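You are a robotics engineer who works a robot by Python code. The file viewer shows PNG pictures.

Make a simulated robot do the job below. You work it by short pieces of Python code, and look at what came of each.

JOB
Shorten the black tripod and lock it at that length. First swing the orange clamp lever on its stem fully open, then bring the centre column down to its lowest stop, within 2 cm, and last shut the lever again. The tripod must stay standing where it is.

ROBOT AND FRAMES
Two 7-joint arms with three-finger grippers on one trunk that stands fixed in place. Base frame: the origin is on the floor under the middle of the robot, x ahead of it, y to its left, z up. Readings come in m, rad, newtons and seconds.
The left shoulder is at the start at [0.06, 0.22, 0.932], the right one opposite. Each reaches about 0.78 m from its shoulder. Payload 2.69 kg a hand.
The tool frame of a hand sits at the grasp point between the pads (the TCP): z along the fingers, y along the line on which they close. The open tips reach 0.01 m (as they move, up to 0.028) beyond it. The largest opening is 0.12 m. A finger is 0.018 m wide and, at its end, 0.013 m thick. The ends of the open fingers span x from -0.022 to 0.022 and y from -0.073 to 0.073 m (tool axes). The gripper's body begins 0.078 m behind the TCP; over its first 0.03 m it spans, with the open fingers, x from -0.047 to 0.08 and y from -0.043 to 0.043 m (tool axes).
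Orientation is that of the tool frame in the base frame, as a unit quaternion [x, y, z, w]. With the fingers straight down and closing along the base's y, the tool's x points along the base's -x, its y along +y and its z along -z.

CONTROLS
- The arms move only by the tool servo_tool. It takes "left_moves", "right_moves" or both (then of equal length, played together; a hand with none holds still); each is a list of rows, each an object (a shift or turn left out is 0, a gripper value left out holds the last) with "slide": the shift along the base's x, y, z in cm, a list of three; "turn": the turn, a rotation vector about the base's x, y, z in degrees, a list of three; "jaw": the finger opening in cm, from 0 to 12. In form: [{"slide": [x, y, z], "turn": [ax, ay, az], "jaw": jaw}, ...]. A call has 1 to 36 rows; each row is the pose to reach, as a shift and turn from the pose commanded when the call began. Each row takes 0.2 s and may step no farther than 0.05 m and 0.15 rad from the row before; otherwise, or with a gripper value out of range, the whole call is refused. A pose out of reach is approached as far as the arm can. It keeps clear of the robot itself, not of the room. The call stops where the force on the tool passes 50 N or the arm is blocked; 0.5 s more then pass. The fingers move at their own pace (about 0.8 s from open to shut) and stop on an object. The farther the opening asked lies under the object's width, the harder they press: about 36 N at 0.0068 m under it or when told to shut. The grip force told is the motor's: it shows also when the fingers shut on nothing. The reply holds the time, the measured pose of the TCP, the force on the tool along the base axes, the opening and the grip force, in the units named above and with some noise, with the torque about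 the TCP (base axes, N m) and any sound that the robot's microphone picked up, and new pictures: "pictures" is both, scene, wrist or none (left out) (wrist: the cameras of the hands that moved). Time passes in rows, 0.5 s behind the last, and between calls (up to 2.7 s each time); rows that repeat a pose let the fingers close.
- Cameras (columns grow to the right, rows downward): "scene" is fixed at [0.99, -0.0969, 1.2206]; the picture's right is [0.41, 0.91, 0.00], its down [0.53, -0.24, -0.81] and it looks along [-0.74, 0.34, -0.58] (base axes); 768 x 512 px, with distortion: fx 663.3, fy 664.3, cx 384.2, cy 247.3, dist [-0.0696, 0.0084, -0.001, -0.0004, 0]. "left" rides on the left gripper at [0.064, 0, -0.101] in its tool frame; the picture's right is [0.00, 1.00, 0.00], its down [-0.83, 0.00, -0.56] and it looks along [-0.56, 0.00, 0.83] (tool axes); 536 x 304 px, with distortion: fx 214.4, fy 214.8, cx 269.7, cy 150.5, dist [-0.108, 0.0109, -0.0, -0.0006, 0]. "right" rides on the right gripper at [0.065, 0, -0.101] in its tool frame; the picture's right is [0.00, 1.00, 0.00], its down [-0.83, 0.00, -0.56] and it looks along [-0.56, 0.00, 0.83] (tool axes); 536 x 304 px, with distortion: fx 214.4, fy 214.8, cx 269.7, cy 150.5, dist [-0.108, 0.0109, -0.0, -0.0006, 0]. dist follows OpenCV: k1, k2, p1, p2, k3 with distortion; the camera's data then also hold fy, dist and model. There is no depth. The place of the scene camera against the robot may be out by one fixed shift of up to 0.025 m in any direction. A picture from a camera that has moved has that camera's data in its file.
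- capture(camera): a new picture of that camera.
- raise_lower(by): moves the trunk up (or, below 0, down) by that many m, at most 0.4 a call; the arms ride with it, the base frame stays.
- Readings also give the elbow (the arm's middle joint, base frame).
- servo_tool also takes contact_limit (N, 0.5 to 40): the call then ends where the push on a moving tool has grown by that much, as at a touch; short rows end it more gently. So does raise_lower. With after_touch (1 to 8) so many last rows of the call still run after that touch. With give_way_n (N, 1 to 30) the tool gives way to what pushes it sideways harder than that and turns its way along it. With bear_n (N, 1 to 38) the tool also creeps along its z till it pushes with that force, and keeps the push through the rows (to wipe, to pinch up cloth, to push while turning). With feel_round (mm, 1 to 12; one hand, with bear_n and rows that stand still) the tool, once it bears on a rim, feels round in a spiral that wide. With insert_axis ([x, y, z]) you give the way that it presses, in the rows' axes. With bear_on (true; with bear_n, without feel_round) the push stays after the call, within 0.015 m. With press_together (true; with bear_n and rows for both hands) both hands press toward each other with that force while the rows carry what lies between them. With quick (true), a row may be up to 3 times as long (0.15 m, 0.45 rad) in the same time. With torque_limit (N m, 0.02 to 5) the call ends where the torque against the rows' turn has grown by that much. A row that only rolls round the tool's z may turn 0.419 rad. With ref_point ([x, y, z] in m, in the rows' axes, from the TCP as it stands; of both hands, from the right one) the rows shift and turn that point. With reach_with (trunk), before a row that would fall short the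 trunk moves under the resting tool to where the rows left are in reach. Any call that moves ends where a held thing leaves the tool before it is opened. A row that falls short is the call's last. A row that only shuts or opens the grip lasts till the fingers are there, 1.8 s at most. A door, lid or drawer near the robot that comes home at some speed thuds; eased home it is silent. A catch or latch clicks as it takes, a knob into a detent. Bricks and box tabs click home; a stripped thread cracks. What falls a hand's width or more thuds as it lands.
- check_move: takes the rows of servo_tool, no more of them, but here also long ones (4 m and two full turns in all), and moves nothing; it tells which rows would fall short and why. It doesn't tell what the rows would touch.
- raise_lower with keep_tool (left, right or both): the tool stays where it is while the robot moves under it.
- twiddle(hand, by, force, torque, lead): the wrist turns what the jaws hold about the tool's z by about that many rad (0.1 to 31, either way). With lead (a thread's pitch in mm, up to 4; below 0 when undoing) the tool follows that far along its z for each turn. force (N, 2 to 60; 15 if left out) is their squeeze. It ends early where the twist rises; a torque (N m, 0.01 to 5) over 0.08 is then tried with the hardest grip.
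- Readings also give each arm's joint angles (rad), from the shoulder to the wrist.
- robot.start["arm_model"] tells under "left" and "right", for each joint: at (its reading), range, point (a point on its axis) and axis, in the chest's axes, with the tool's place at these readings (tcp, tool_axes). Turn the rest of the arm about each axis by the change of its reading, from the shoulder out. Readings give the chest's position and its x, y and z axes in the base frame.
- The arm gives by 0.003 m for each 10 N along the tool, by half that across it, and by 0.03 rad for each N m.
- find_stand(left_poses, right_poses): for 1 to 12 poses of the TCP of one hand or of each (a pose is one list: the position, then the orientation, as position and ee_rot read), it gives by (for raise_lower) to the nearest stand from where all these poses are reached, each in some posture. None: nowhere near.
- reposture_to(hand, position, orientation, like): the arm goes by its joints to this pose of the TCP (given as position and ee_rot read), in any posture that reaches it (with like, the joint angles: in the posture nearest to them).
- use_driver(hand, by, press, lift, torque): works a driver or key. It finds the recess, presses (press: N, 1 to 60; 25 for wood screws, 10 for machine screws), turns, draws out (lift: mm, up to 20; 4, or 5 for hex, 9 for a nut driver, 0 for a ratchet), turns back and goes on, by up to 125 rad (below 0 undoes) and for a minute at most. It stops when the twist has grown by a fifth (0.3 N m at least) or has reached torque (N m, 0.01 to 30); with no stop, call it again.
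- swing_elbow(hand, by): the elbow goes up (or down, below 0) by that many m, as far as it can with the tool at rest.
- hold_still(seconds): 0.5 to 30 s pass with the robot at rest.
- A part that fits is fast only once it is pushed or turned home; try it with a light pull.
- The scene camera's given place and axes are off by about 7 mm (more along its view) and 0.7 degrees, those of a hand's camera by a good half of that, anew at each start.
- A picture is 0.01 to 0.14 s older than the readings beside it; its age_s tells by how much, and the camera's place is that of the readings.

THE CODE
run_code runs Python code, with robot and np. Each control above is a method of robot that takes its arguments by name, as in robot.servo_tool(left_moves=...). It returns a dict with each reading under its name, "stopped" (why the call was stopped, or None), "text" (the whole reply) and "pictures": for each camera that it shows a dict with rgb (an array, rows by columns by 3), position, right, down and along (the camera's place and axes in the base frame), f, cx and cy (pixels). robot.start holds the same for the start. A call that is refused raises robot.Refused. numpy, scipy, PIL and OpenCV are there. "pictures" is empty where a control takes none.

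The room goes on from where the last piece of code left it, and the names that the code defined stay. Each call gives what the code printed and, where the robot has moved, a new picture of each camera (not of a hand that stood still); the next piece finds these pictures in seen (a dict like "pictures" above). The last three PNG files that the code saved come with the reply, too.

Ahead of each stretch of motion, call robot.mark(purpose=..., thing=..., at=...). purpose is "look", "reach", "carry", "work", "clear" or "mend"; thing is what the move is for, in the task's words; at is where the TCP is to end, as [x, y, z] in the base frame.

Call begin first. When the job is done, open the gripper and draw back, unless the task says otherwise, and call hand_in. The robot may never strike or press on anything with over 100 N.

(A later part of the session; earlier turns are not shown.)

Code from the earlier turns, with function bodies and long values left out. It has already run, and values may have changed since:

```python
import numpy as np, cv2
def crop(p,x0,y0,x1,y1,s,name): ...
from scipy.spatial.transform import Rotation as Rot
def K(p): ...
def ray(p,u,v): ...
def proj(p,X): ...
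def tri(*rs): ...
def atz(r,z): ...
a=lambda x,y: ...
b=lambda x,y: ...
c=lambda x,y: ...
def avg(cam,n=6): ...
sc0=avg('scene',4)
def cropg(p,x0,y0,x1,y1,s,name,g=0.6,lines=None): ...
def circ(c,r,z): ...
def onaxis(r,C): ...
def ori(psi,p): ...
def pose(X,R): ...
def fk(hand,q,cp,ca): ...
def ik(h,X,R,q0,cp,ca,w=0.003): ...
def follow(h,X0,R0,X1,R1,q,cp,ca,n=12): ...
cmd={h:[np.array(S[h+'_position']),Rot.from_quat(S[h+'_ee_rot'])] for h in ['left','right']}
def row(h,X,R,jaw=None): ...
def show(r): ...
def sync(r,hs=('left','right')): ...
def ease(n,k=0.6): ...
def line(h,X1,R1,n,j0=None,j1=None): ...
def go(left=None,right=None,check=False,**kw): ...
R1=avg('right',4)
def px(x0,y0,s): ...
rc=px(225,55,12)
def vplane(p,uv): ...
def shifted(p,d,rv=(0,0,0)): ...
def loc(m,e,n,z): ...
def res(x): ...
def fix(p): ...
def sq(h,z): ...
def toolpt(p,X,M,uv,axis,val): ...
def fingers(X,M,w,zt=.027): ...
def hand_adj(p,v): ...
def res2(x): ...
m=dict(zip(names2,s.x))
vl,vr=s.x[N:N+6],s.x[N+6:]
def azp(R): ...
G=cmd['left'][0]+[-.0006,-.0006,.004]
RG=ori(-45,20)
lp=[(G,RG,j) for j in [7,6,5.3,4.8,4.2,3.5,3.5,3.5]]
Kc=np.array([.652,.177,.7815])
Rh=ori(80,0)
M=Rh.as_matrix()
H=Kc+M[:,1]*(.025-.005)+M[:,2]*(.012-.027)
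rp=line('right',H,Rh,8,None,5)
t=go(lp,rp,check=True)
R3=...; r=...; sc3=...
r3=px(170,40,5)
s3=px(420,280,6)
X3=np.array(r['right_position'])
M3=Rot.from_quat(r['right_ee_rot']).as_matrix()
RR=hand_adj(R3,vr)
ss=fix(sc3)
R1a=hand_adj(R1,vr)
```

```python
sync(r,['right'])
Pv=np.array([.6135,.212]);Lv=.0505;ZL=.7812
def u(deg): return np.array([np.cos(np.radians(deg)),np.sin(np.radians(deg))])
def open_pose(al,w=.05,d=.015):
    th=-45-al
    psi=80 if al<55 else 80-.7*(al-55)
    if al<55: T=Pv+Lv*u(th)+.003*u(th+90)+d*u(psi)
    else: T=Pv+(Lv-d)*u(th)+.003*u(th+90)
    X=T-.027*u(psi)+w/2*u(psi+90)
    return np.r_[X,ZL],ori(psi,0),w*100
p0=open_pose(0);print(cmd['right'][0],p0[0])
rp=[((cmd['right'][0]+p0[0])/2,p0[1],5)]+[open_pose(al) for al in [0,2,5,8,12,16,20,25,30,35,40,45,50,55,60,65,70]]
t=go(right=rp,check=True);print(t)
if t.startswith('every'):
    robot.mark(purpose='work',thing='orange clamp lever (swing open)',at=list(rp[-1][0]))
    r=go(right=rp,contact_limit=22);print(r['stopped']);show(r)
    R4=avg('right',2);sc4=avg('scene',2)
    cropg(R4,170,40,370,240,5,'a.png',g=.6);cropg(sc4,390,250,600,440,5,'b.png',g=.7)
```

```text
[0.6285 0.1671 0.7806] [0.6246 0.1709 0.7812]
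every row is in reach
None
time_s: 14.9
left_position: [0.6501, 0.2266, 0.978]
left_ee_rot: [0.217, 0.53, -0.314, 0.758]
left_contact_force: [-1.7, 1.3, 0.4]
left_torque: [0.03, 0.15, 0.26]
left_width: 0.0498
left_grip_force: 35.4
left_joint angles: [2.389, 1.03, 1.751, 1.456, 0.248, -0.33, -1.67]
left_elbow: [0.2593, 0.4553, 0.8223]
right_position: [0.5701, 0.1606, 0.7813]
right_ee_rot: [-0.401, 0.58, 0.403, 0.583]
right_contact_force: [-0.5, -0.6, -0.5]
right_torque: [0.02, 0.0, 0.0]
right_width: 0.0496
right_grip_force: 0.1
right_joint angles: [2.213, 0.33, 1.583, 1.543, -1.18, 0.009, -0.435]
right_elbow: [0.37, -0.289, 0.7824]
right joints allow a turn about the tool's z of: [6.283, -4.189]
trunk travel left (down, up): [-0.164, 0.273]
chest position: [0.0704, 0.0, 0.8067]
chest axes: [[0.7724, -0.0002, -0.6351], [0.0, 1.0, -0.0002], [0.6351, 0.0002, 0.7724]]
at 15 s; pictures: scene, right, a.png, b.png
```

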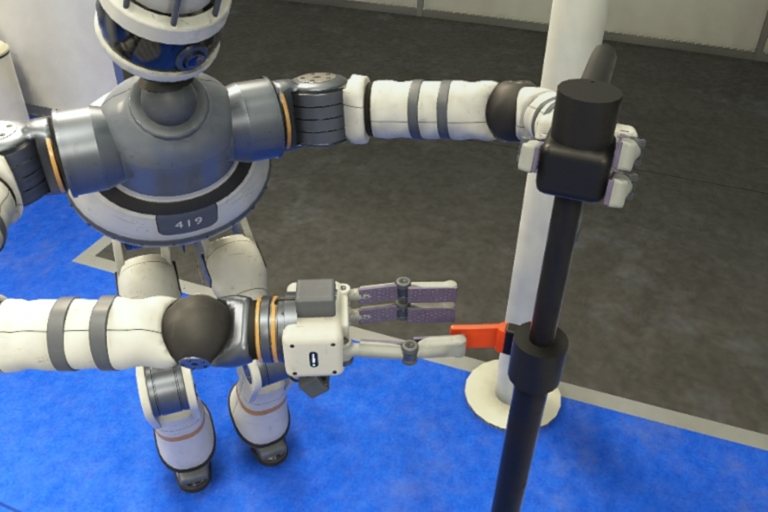

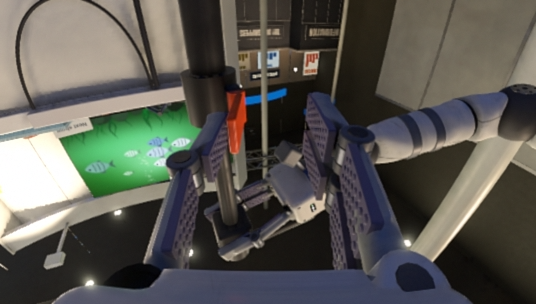

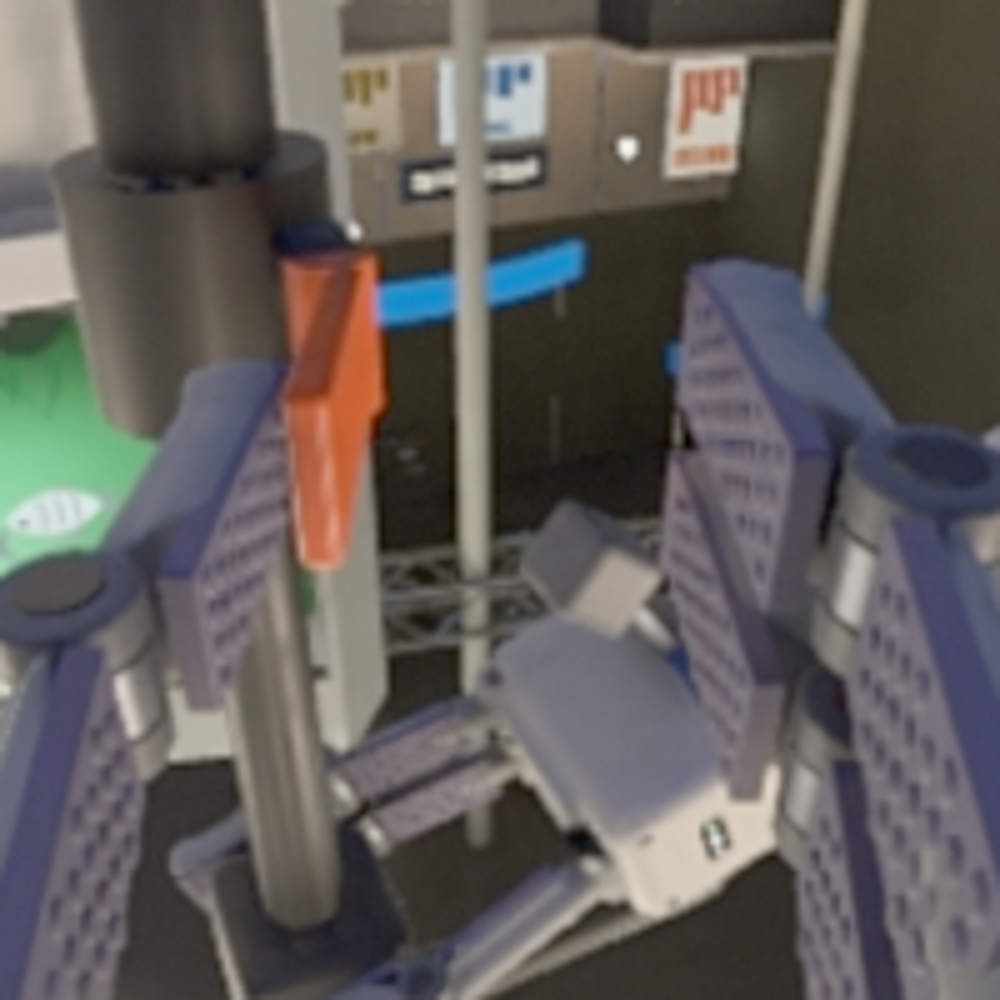

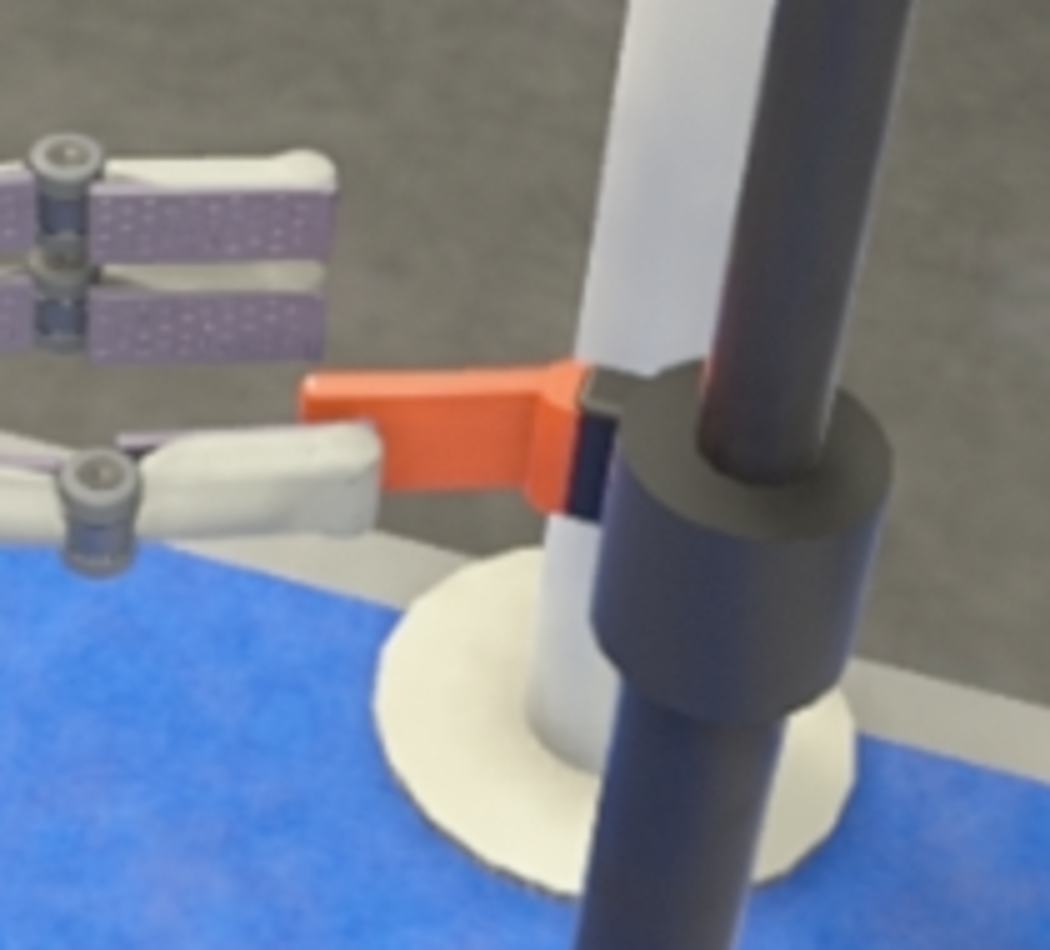

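```python
s4=px(390,250,5)
def lev(p,uv):
    t=atz(ray(fix(p),*uv),m['z1'])[:2]-Pv;return round(-45-np.degrees(np.arctan2(t[1],t[0])),1),round(np.linalg.norm(t),4)
print('angle',lev(sc4,s4(303,384)))
def open_pose2(al,w=.05,d=.014):
    th=-45-al;psi=69.5-.5*(al-70)
    T=Pv+(Lv-d)*u(th)+.003*u(th+90)
    return np.r_[T-.027*u(psi)+w/2*u(psi+90),ZL],ori(psi,0),w*100
rp=[open_pose2(al) for al in np.arange(73,140,3)]
t=go(right=rp,check=True);print(t)
if t.startswith('every'):
    robot.mark(purpose='work',thing='orange clamp lever (swing fully open)',at=list(open_pose2(100)[0]))
    r=go(right=rp,contact_limit=7);print(r['stopped']);show(r)
    R5=avg('right',2);sc5=avg('scene',2)
    cropg(R5,170,40,370,240,5,'a.png',g=.6);cropg(sc5,390,250,600,440,5,'b.png',g=.7)
```

```text
angle (np.float64(66.1), np.float64(0.0488))
every row is in reach
stopped in row 13 (right hand): the force on the tool changed by as much as was asked; the commanded pose now lies on the row's line, as far along as the tool got
time_s: 18.1
left_position: [0.6487, 0.2262, 0.9764]
left_ee_rot: [0.218, 0.53, -0.316, 0.757]
left_contact_force: [-4.4, 1.2, -0.3]
left_torque: [-0.01, 0.03, -0.02]
left_width: 0.0498
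left_grip_force: 35.7
left_joint angles: [2.386, 1.031, 1.752, 1.456, 0.25, -0.337, -1.669]
left_elbow: [0.2557, 0.4568, 0.8217]
right_position: [0.5514, 0.1793, 0.7813]
right_ee_rot: [-0.306, 0.637, 0.306, 0.637]
right_contact_force: [1.1, -0.8, -0.4]
right_torque: [-0.02, 0.01, -0.01]
right_width: 0.0496
right_grip_force: 0.4
right_joint angles: [2.721, 0.086, 1.007, 1.768, -0.312, 0.745, -0.684]
right_elbow: [0.3542, -0.2216, 0.9106]
right joints allow a turn about the tool's z of: [6.109, -2.618]
trunk travel left (down, up): [-0.164, 0.274]
chest position: [0.0702, -0.0002, 0.8067]
chest axes: [[0.7726, 0.0, -0.6349], [0.0, 1.0, 0.0], [0.6349, 0.0, 0.7726]]
stopped in row 13 (right hand): the force on the tool changed by as much as was asked; the commanded pose now lies on the row's line, as far along as the tool got
at 18 s; pictures: scene, right, a.png, b.png
```

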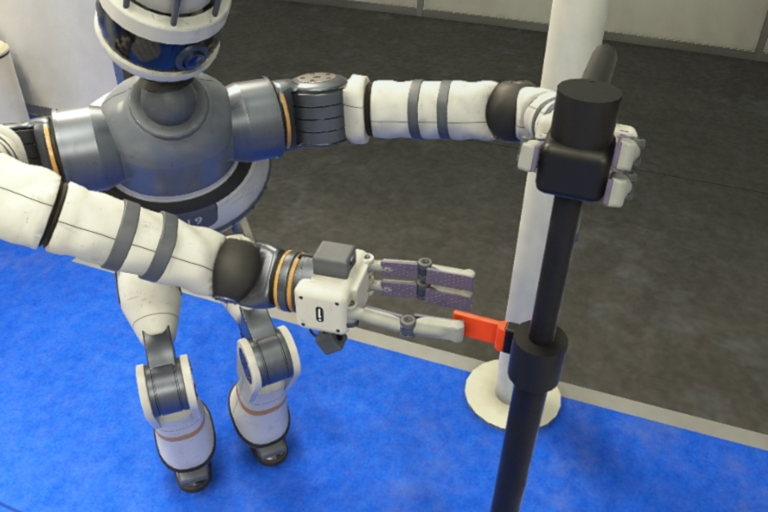

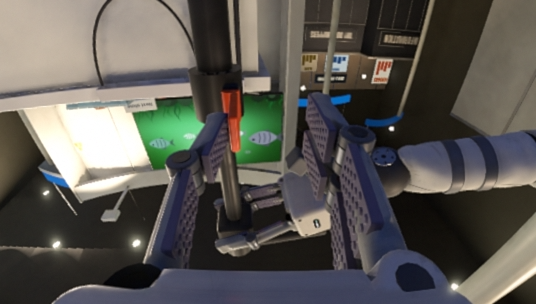

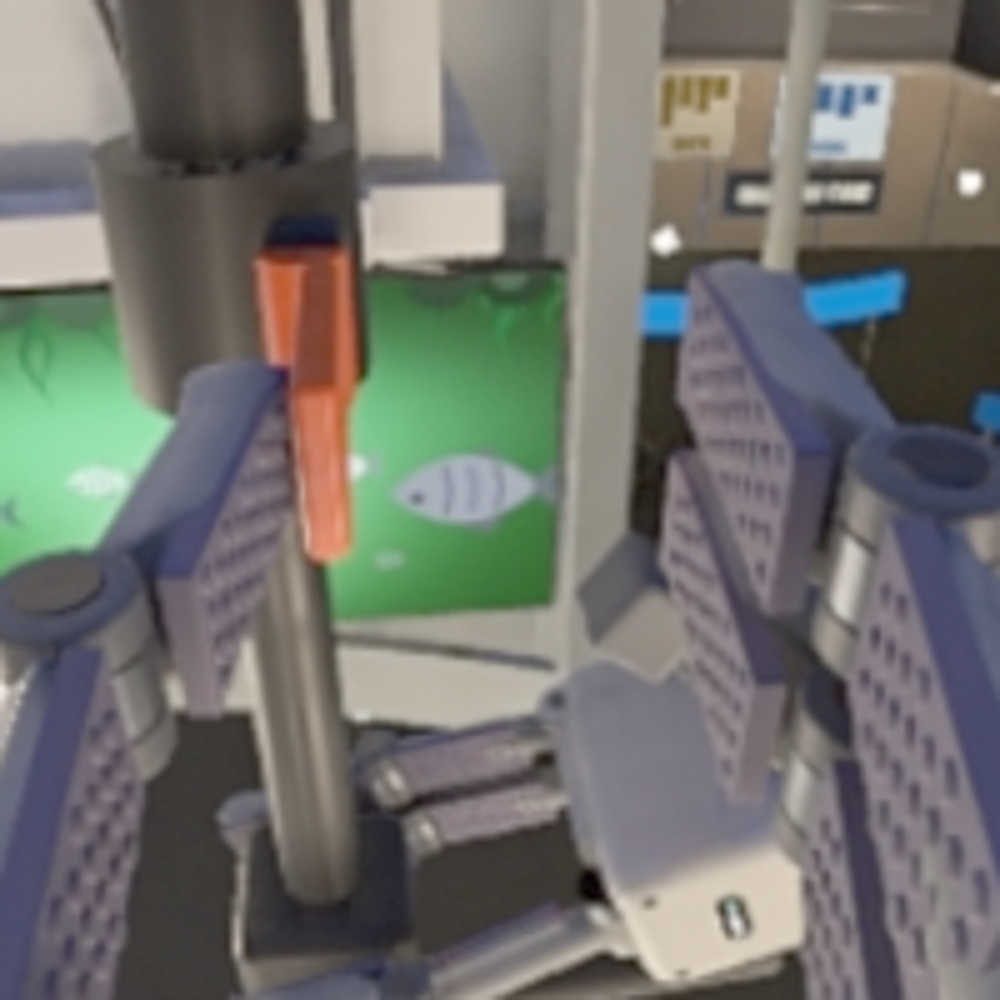

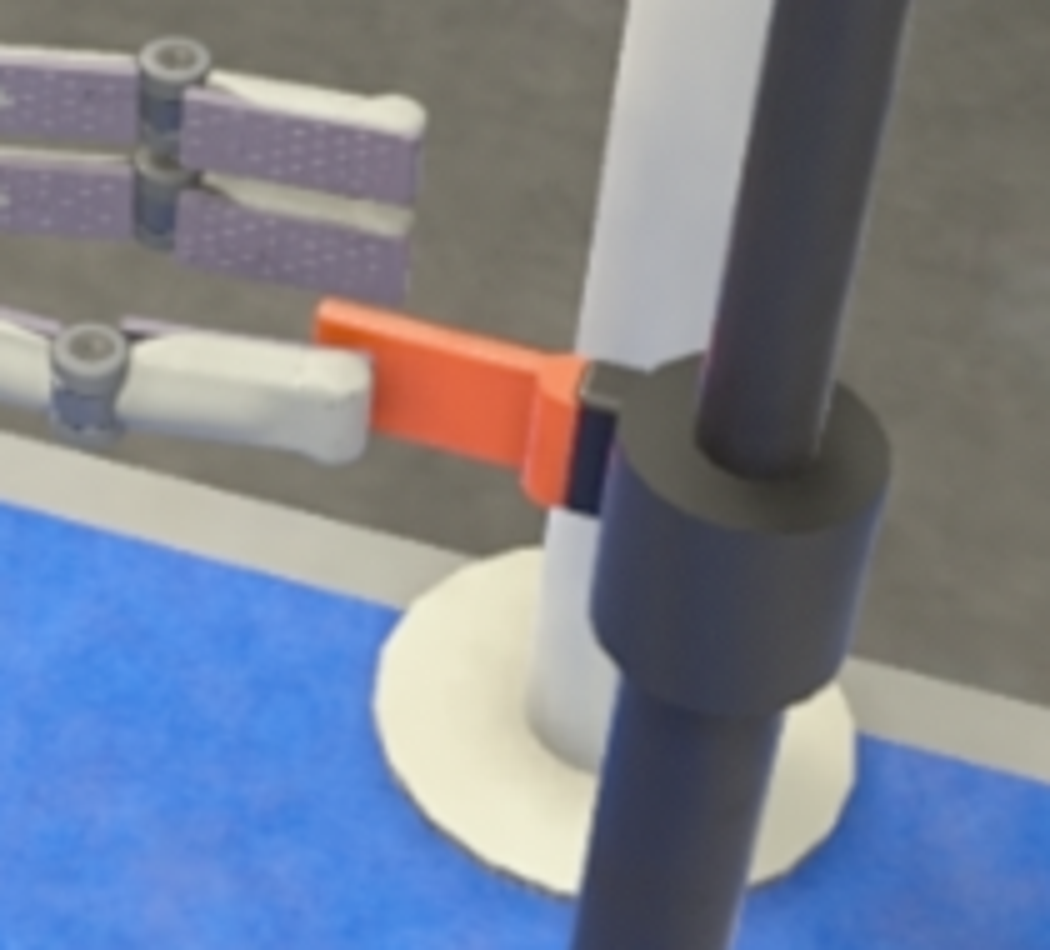

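```python
print('angle',lev(sc5,s4(322,306)),'pivot',atz(ray(fix(sc5),*s4(563,372)),m['z1']),'collar',atz(ray(fix(sc5),*s4(754,437)),m['zc']))
print('start pivot',atz(ray(fix(sc0),*a(324,274)),m['z1']),'collar',atz(ray(fix(sc0),*a(551,356)),m['zc']))
def edges(p,v,x0,x1):
    g=p['rgb'][v-2:v+3,x0:x1,2].mean(0);th=(g[:5].mean()+g.min())/2;i=np.where(g<th)[0]
    l=i[0]-(th-g[i[0]])/(g[i[0]-1]-g[i[0]]);rr=i[-1]+(th-g[i[-1]])/(g[i[-1]+1]-g[i[-1]]);return x0+l,x0+rr
for p in (sc0,sc3,sc4,sc5): print(np.round(edges(p,505,480,540),2))
sync(r)
print(azp(cmd['left'][1]))
G,RG=cmd['left']
lp=[(G+[-.001*k/32,0,-.005*k],RG,None) for k in range(1,33)]
print(go(lp,check=True))
```

```text
angle (np.float64(92.8), np.float64(0.0475)) pivot [0.6122 0.212  0.7949] collar [0.6475 0.2285 0.8029]
start pivot [0.6142 0.2123 0.7949] collar [0.6499 0.2279 0.8029]
[492.7  520.85]
[492.6  520.72]
[492.18 520.31]
[491.47 519.39]
[-45.   20.1  -0.3]
every row is in reach
at 18 s; pictures: scene
```

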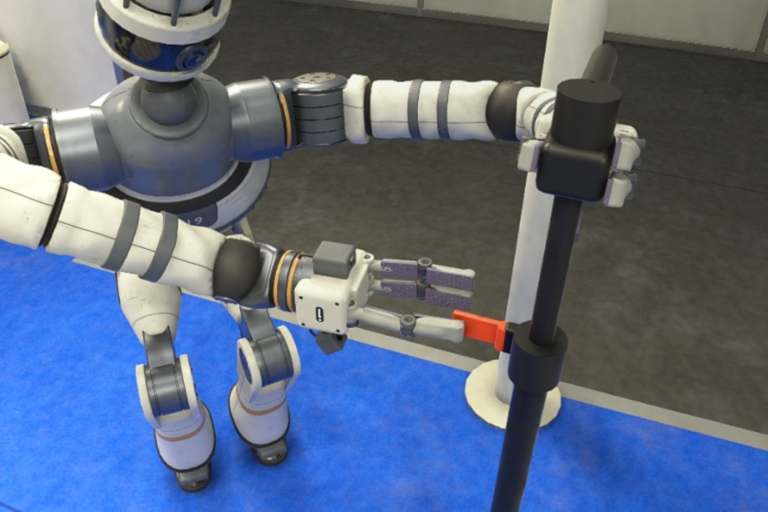

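```python
robot.mark(purpose='work',thing='centre column (down to its lowest stop)',at=list(lp[-1][0]))
r=go(lp,contact_limit=16);print(r['stopped']);show(r)
R6=avg('right',2);sc6=avg('scene',2)
cropg(R6,170,20,370,240,5,'a.png',g=.6);cropg(sc6,400,140,660,440,4,'b.png',g=.7)
```

```text
stopped in row 32 (left hand): the force on the tool changed by as much as was asked; the commanded pose now lies on the row's line, as far along as the tool got
time_s: 25.3
left_position: [0.6472, 0.2267, 0.828]
left_ee_rot: [0.216, 0.524, -0.317, 0.761]
left_contact_force: [-0.3, 0.1, 1.4]
left_torque: [-0.04, 0.0, -0.04]
left_width: 0.0498
left_grip_force: 35.1
left_joint angles: [1.782, 1.021, 2.108, 1.515, 0.414, -0.445, -2.143]
left_elbow: [0.2475, 0.4543, 0.7268]
right_position: [0.551, 0.179, 0.7815]
right_ee_rot: [-0.307, 0.636, 0.308, 0.638]
right_contact_force: [0.7, -1.6, -0.5]
right_torque: [-0.01, -0.02, 0.0]
right_width: 0.0496
right_grip_force: 0.3
right_joint angles: [2.721, 0.087, 1.009, 1.768, -0.316, 0.744, -0.684]
right_elbow: [0.3555, -0.2217, 0.9089]
left joints allow a turn about the tool's z of: [1.396, -5.585]
trunk travel left (down, up): [-0.164, 0.274]
chest position: [0.0701, -0.0004, 0.8066]
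chest axes: [[0.7726, 0.0001, -0.6348], [0.0, 1.0, 0.0002], [0.6348, -0.0002, 0.7726]]
stopped in row 32 (left hand): the force on the tool changed by as much as was asked; the commanded pose now lies on the row's line, as far along as the tool got
at 25 s; pictures: scene, left, a.png, b.png
```

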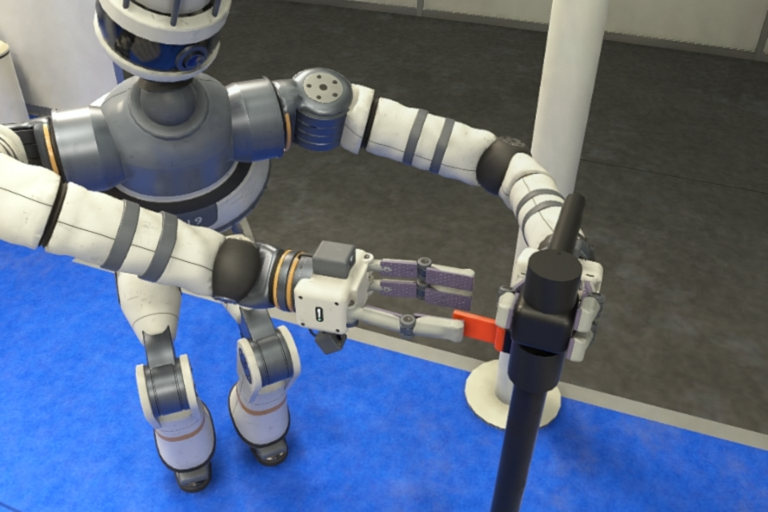

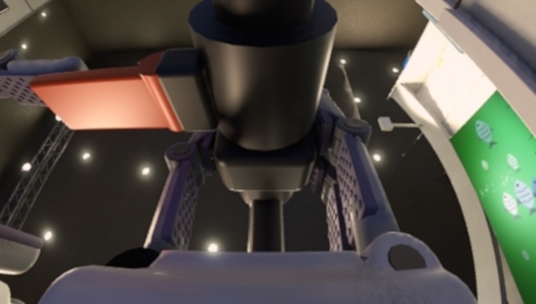

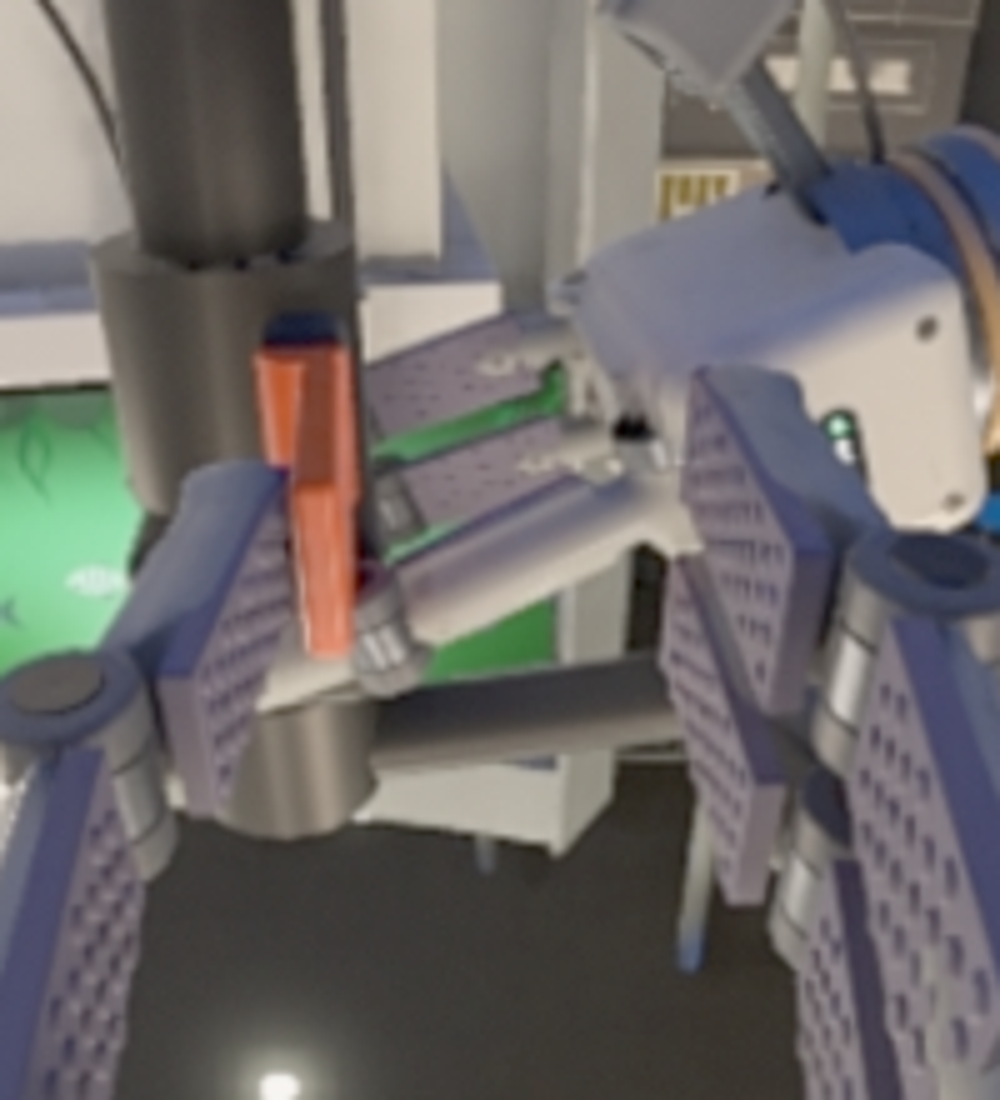

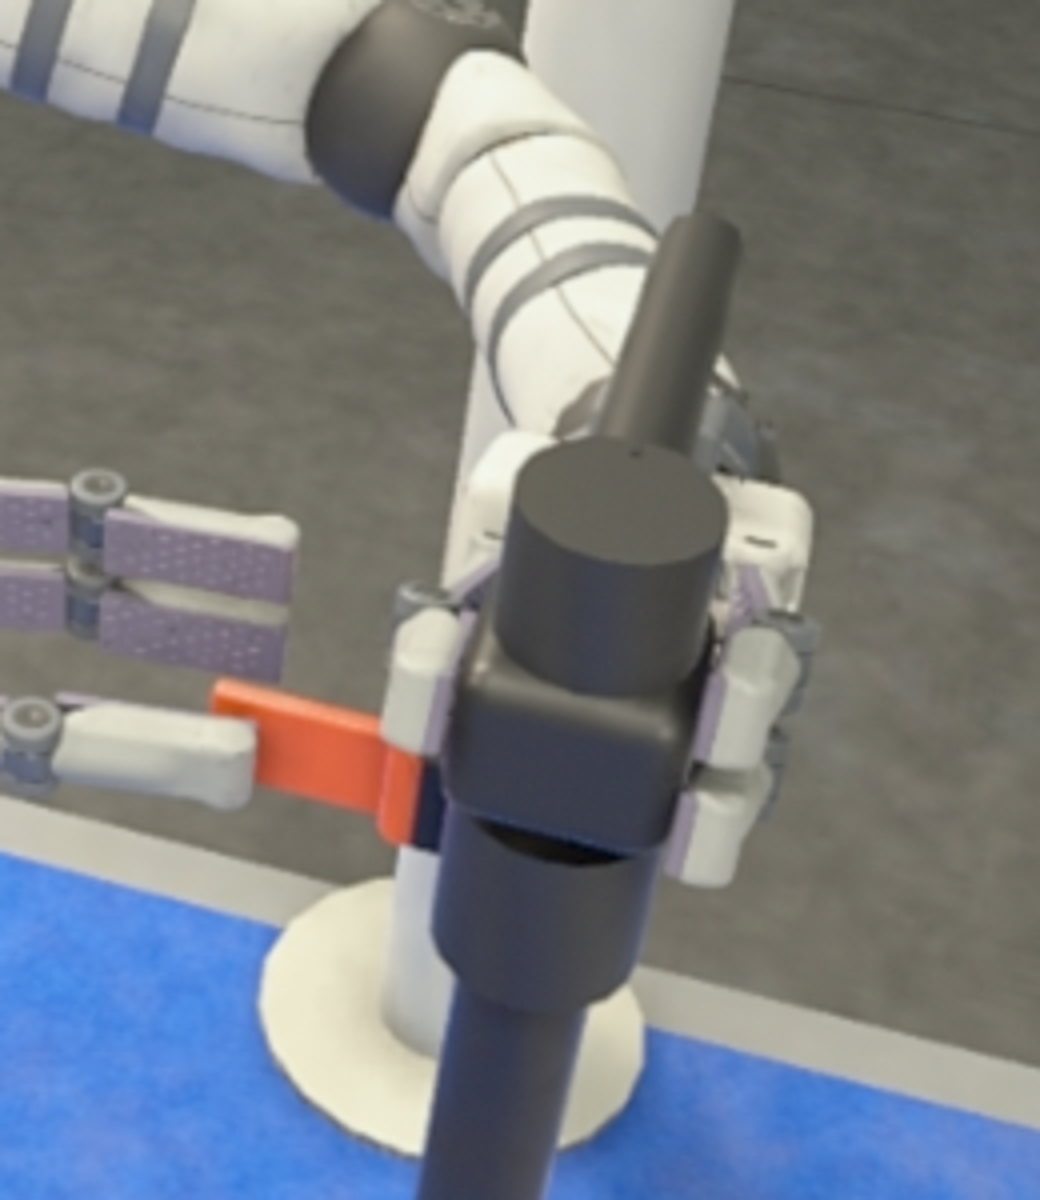

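```python
sync(r)
Pv=np.array([.6118,.2122])
def shut_pose(al,w=.05,rho=.039):
    th=-45-al;psi=68-(68-51.5)*al/96
    F=Pv+rho*u(th)+.003*u(th-90)
    return np.r_[F-.027*u(psi)-w/2*u(psi+90),ZL],ori(psi,0),w*100
p0=shut_pose(98);X0=cmd['right'][0]
rp=[(X0+(p0[0]-X0)*t,p0[1],5) for t in (.25,.5,.75,1)]+[shut_pose(al) for al in [91,84,77,70,63,56,49,42,36,30,24,19,14,10,7,4,2,0,-2,-3.5]]
t=go(right=rp,check=True);print(t,X0,p0[0],rp[-1][0])
if t.startswith('every'):
    robot.mark(purpose='work',thing='orange clamp lever (shut)',at=list(rp[-1][0]))
    r=go(right=rp,contact_limit=24);print(r['stopped']);show(r)
    R7=avg('right',2);sc7=avg('scene',2);L7=avg('left',2)
    cropg(R7,170,20,420,240,4,'a.png',g=.6);cropg(sc7,450,280,610,440,6,'b.png',g=.7);cropg(L7,100,0,400,200,4,'c.png',g=.6)
```

```text
every row is in reach [0.551  0.179  0.7815] [0.5814 0.1544 0.7812] [0.6524 0.1499 0.7812]
None
time_s: 31.4
left_position: [0.6504, 0.2264, 0.8283]
left_ee_rot: [0.217, 0.528, -0.317, 0.758]
left_contact_force: [2.8, 1.8, 2.9]
left_torque: [0.0, -0.13, -0.3]
left_width: 0.0498
left_grip_force: 35.1
left_joint angles: [1.799, 1.025, 2.089, 1.511, 0.403, -0.44, -2.122]
left_elbow: [0.2462, 0.4563, 0.7312]
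right_position: [0.6513, 0.1476, 0.7814]
right_ee_rot: [-0.4, 0.583, 0.399, 0.583]
right_contact_force: [-2.5, -4.7, 0.1]
right_torque: [-0.02, 0.01, 0.22]
right_width: 0.0498
right_grip_force: 0.9
right_joint angles: [1.948, 0.099, 2.149, 1.056, -1.124, -0.501, -0.946]
right_elbow: [0.3693, -0.2258, 0.7208]
right joints allow a turn about the tool's z of: [5.236, -2.094]
trunk travel left (down, up): [-0.164, 0.274]
chest position: [0.0699, -0.0004, 0.8068]
chest axes: [[0.7729, 0.0002, -0.6346], [0.0, 1.0, 0.0003], [0.6346, -0.0003, 0.7729]]
at 31 s; pictures: scene, right, a.png, b.png, c.png
```

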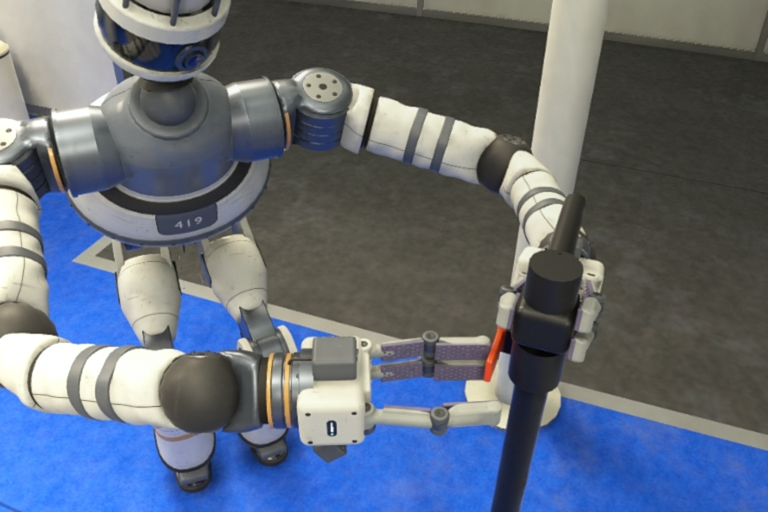

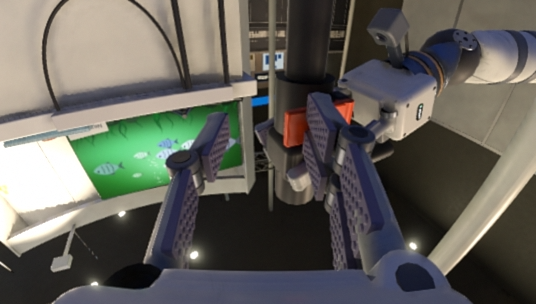

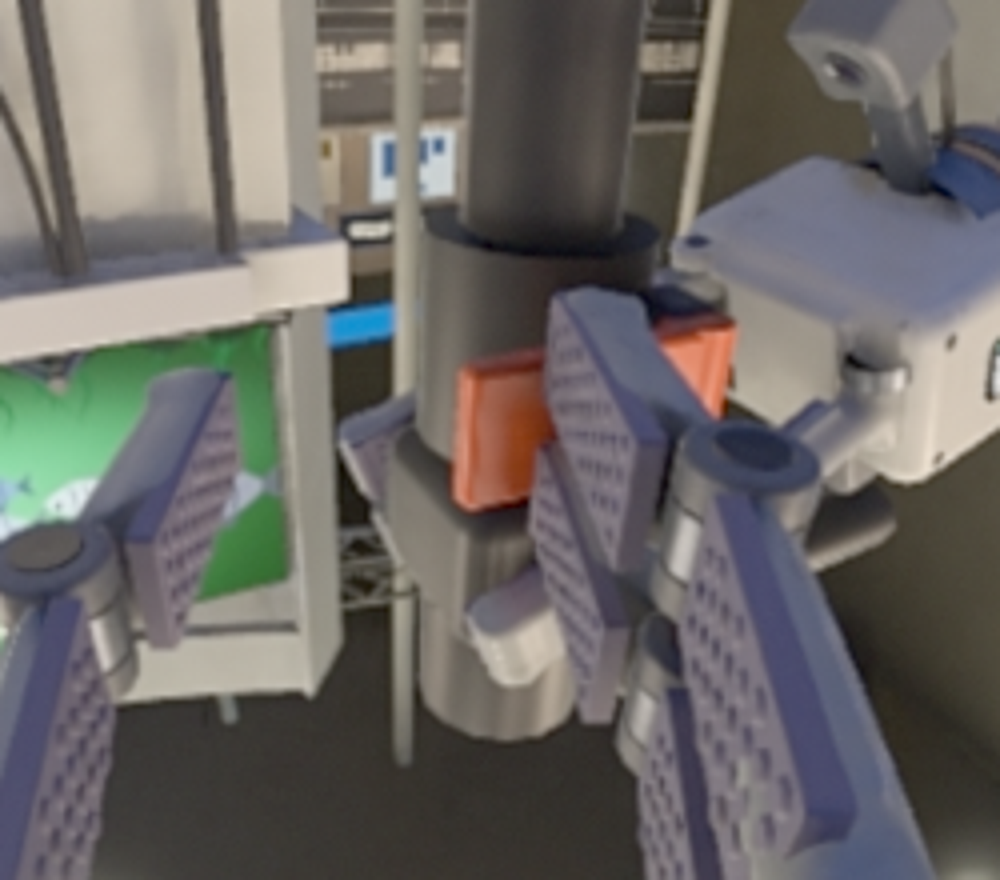

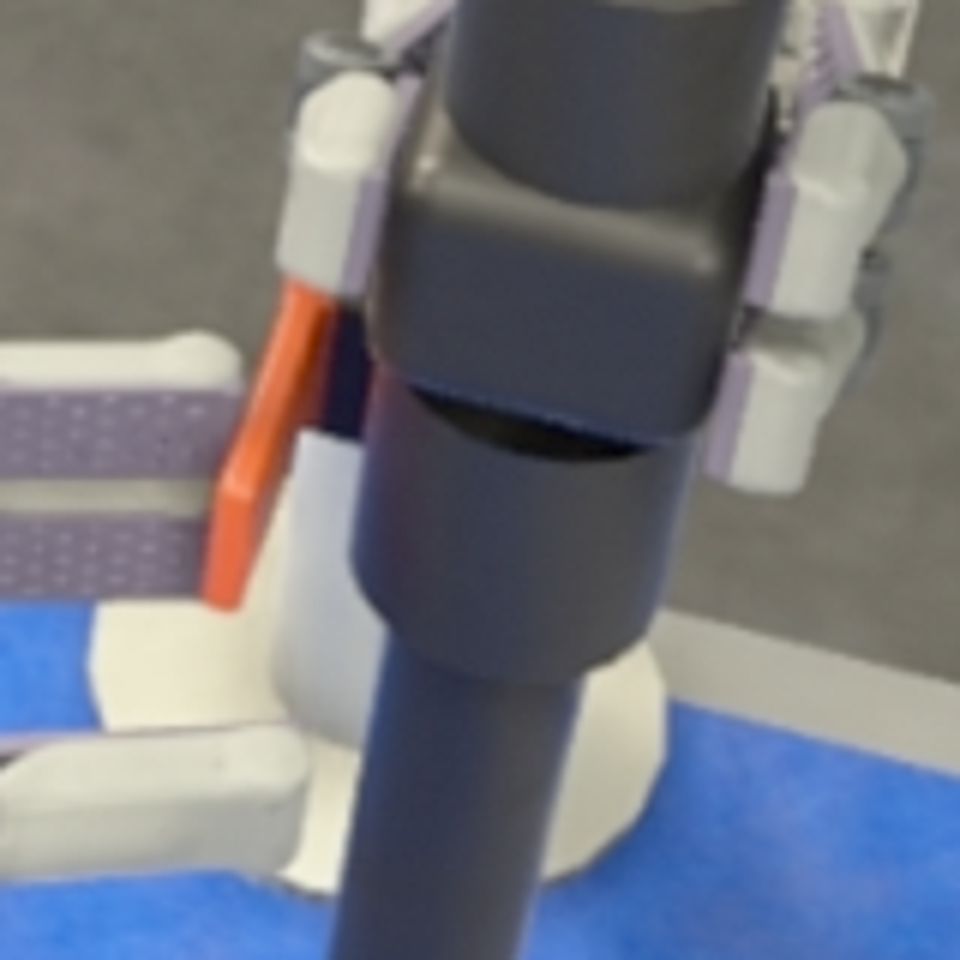

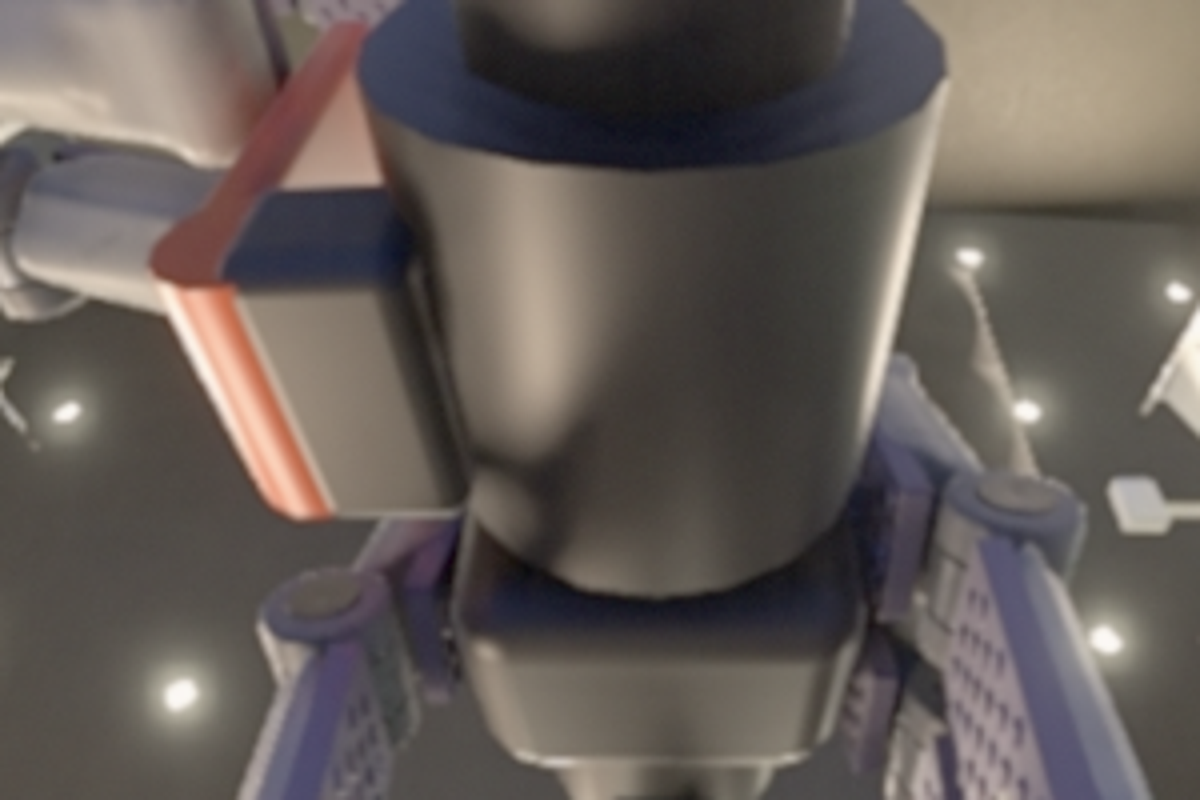

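```python
sync(r)
XL,RL=cmd['left'];XR,RRr=cmd['right']
zl=RL.as_matrix()[:,2]
lp=[(XL,RL,None),(XL,RL,6),(XL,RL,8),(XL,RL,9),(XL,RL,9)]+[(XL-zl*.19*t,RL,9) for t in ease(9,.9)]
rp=[(XR+np.array([-.07,-.11,0])*t,RRr,5) for t in ease(14,.3)]
t=go(lp,rp,check=True);print(t)
if t.startswith('every'):
    robot.mark(purpose='clear',thing='tripod',at=list(lp[-1][0]))
    r=go(lp,rp);print(r['stopped']);show(r)
    R8=avg('right',3);sc8=avg('scene',3);L8=avg('left',2)
    cropg(R8,210,40,370,180,6,'a.png',g=.6);cropg(sc8,450,280,610,440,6,'b.png',g=.6)
    for p in (sc0,sc8): print(np.round(edges(p,505,480,540),2))
    for p in (sc0,sc8):
        A=p['rgb'][310:400,470:520];k=(A[...,0]>150)&(A[...,0]>1.7*A[...,2])&(A[...,0]>1.4*A[...,1]);yy,xx=np.nonzero(k)
        print(k.sum(),xx.mean(),yy.mean(),np.polyfit(yy,xx,1))
```

```text
every row is in reach
None
time_s: 34.6
left_position: [0.523, 0.3544, 0.7623]
left_ee_rot: [0.218, 0.53, -0.315, 0.757]
left_contact_force: [-0.1, 0.6, 0.1]
left_torque: [0.03, 0.01, 0.0]
left_width: 0.0903
left_grip_force: 0.0
left_joint angles: [1.429, 1.525, 2.059, 1.669, 0.728, -0.929, -2.358]
left_elbow: [0.1215, 0.5092, 0.7743]
right_position: [0.5827, 0.0404, 0.7801]
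right_ee_rot: [-0.397, 0.585, 0.397, 0.585]
right_contact_force: [0.2, 0.6, 0.3]
right_torque: [0.02, 0.01, 0.01]
right_width: 0.0494
right_grip_force: 0.1
right_joint angles: [1.869, 0.583, 2.077, 1.662, -1.178, -0.386, -0.667]
right_elbow: [0.3282, -0.3622, 0.7092]
left joints allow a turn about the tool's z of: [0.524, -5.236]
right joints allow a turn about the tool's z of: [5.585, -2.443]
trunk travel left (down, up): [-0.164, 0.274]
chest position: [0.0701, -0.0002, 0.8069]
chest axes: [[0.7728, 0.0001, -0.6347], [0.0, 1.0, 0.0], [0.6347, 0.0, 0.7728]]
[492.7  520.85]
[491.03 519.02]
481 24.24948024948025 41.96049896049896 [-0.281  36.0402]
467 22.248394004282655 41.323340471092074 [-0.2873 34.1217]
at 35 s; pictures: scene, right, left, a.png, b.png
```

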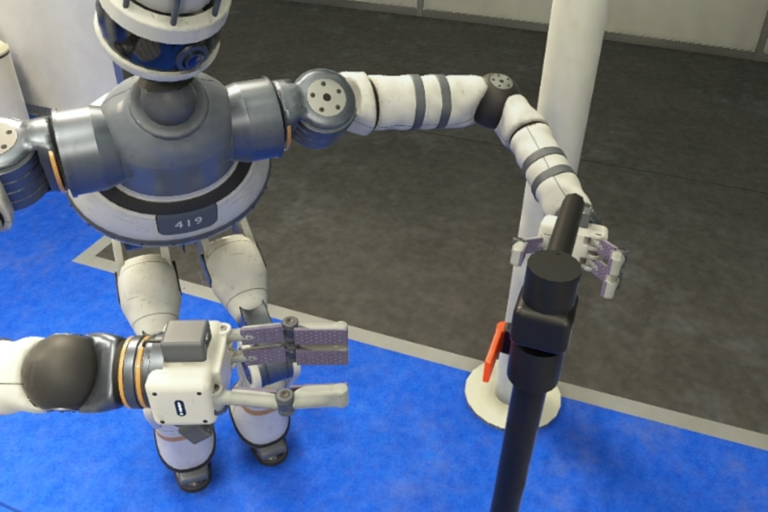

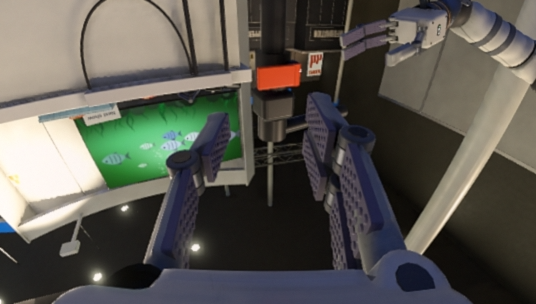

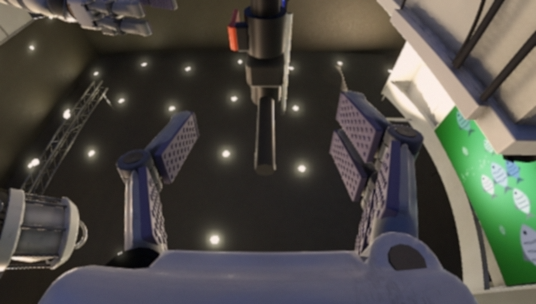

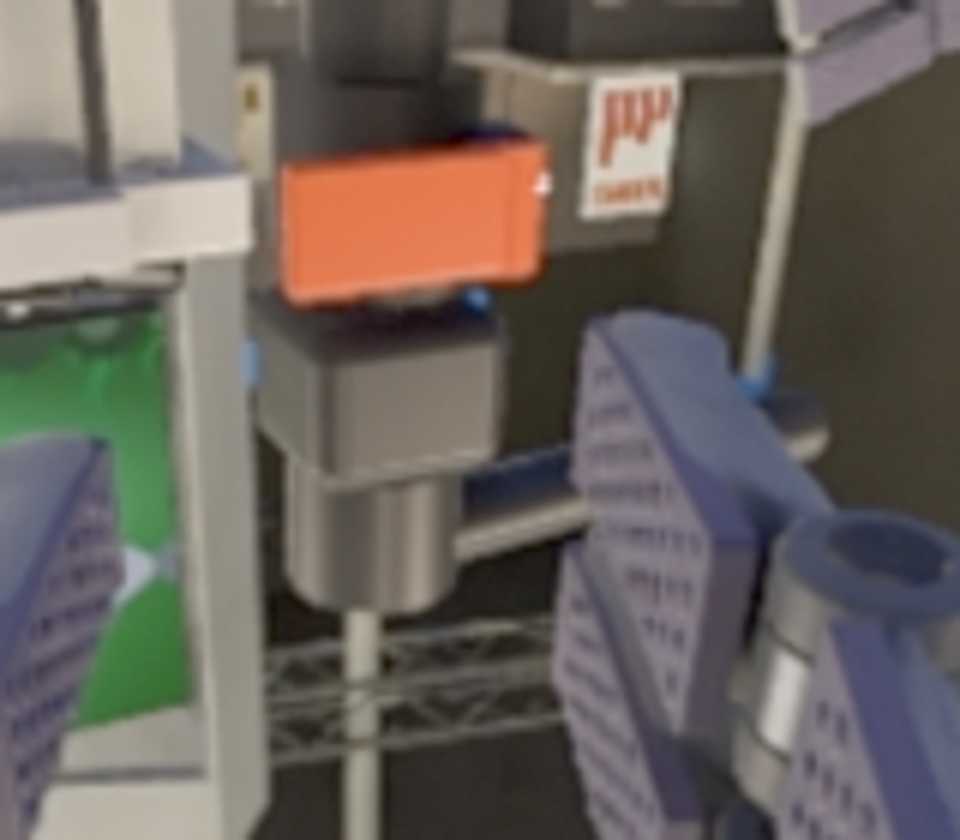

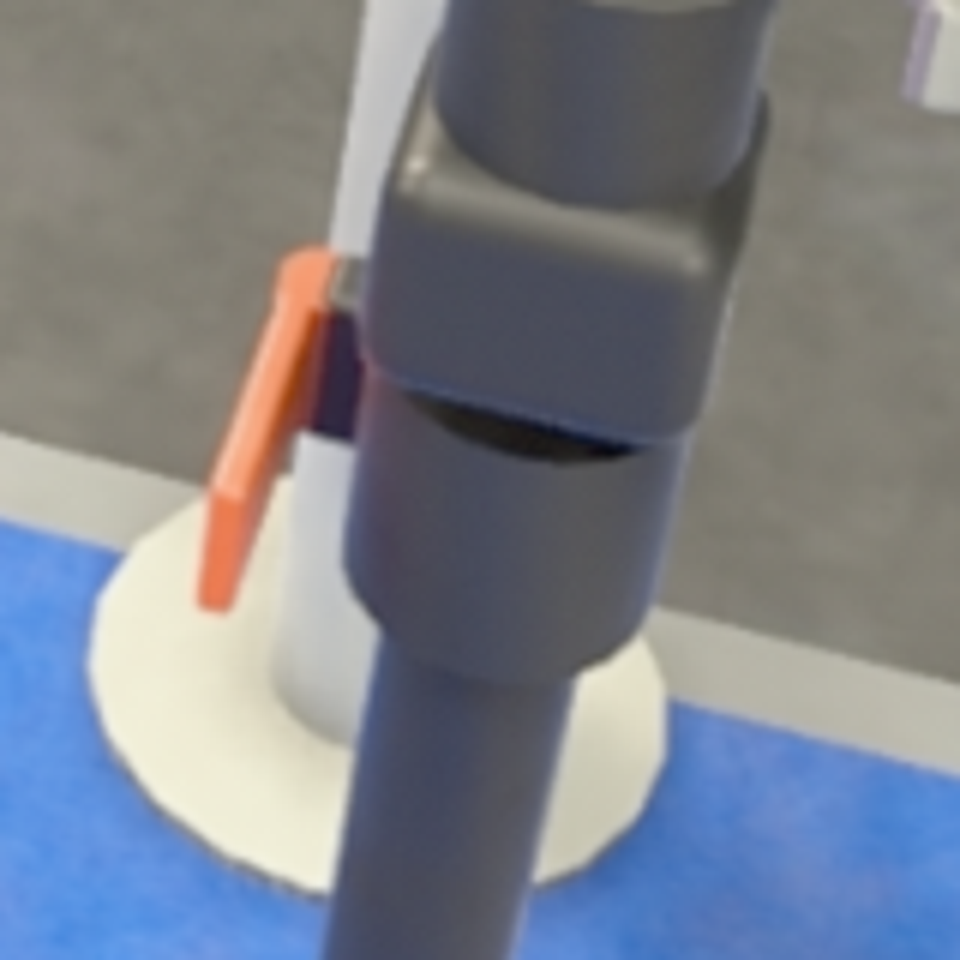

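Request:
hand_in()

```text
Handed in.
```

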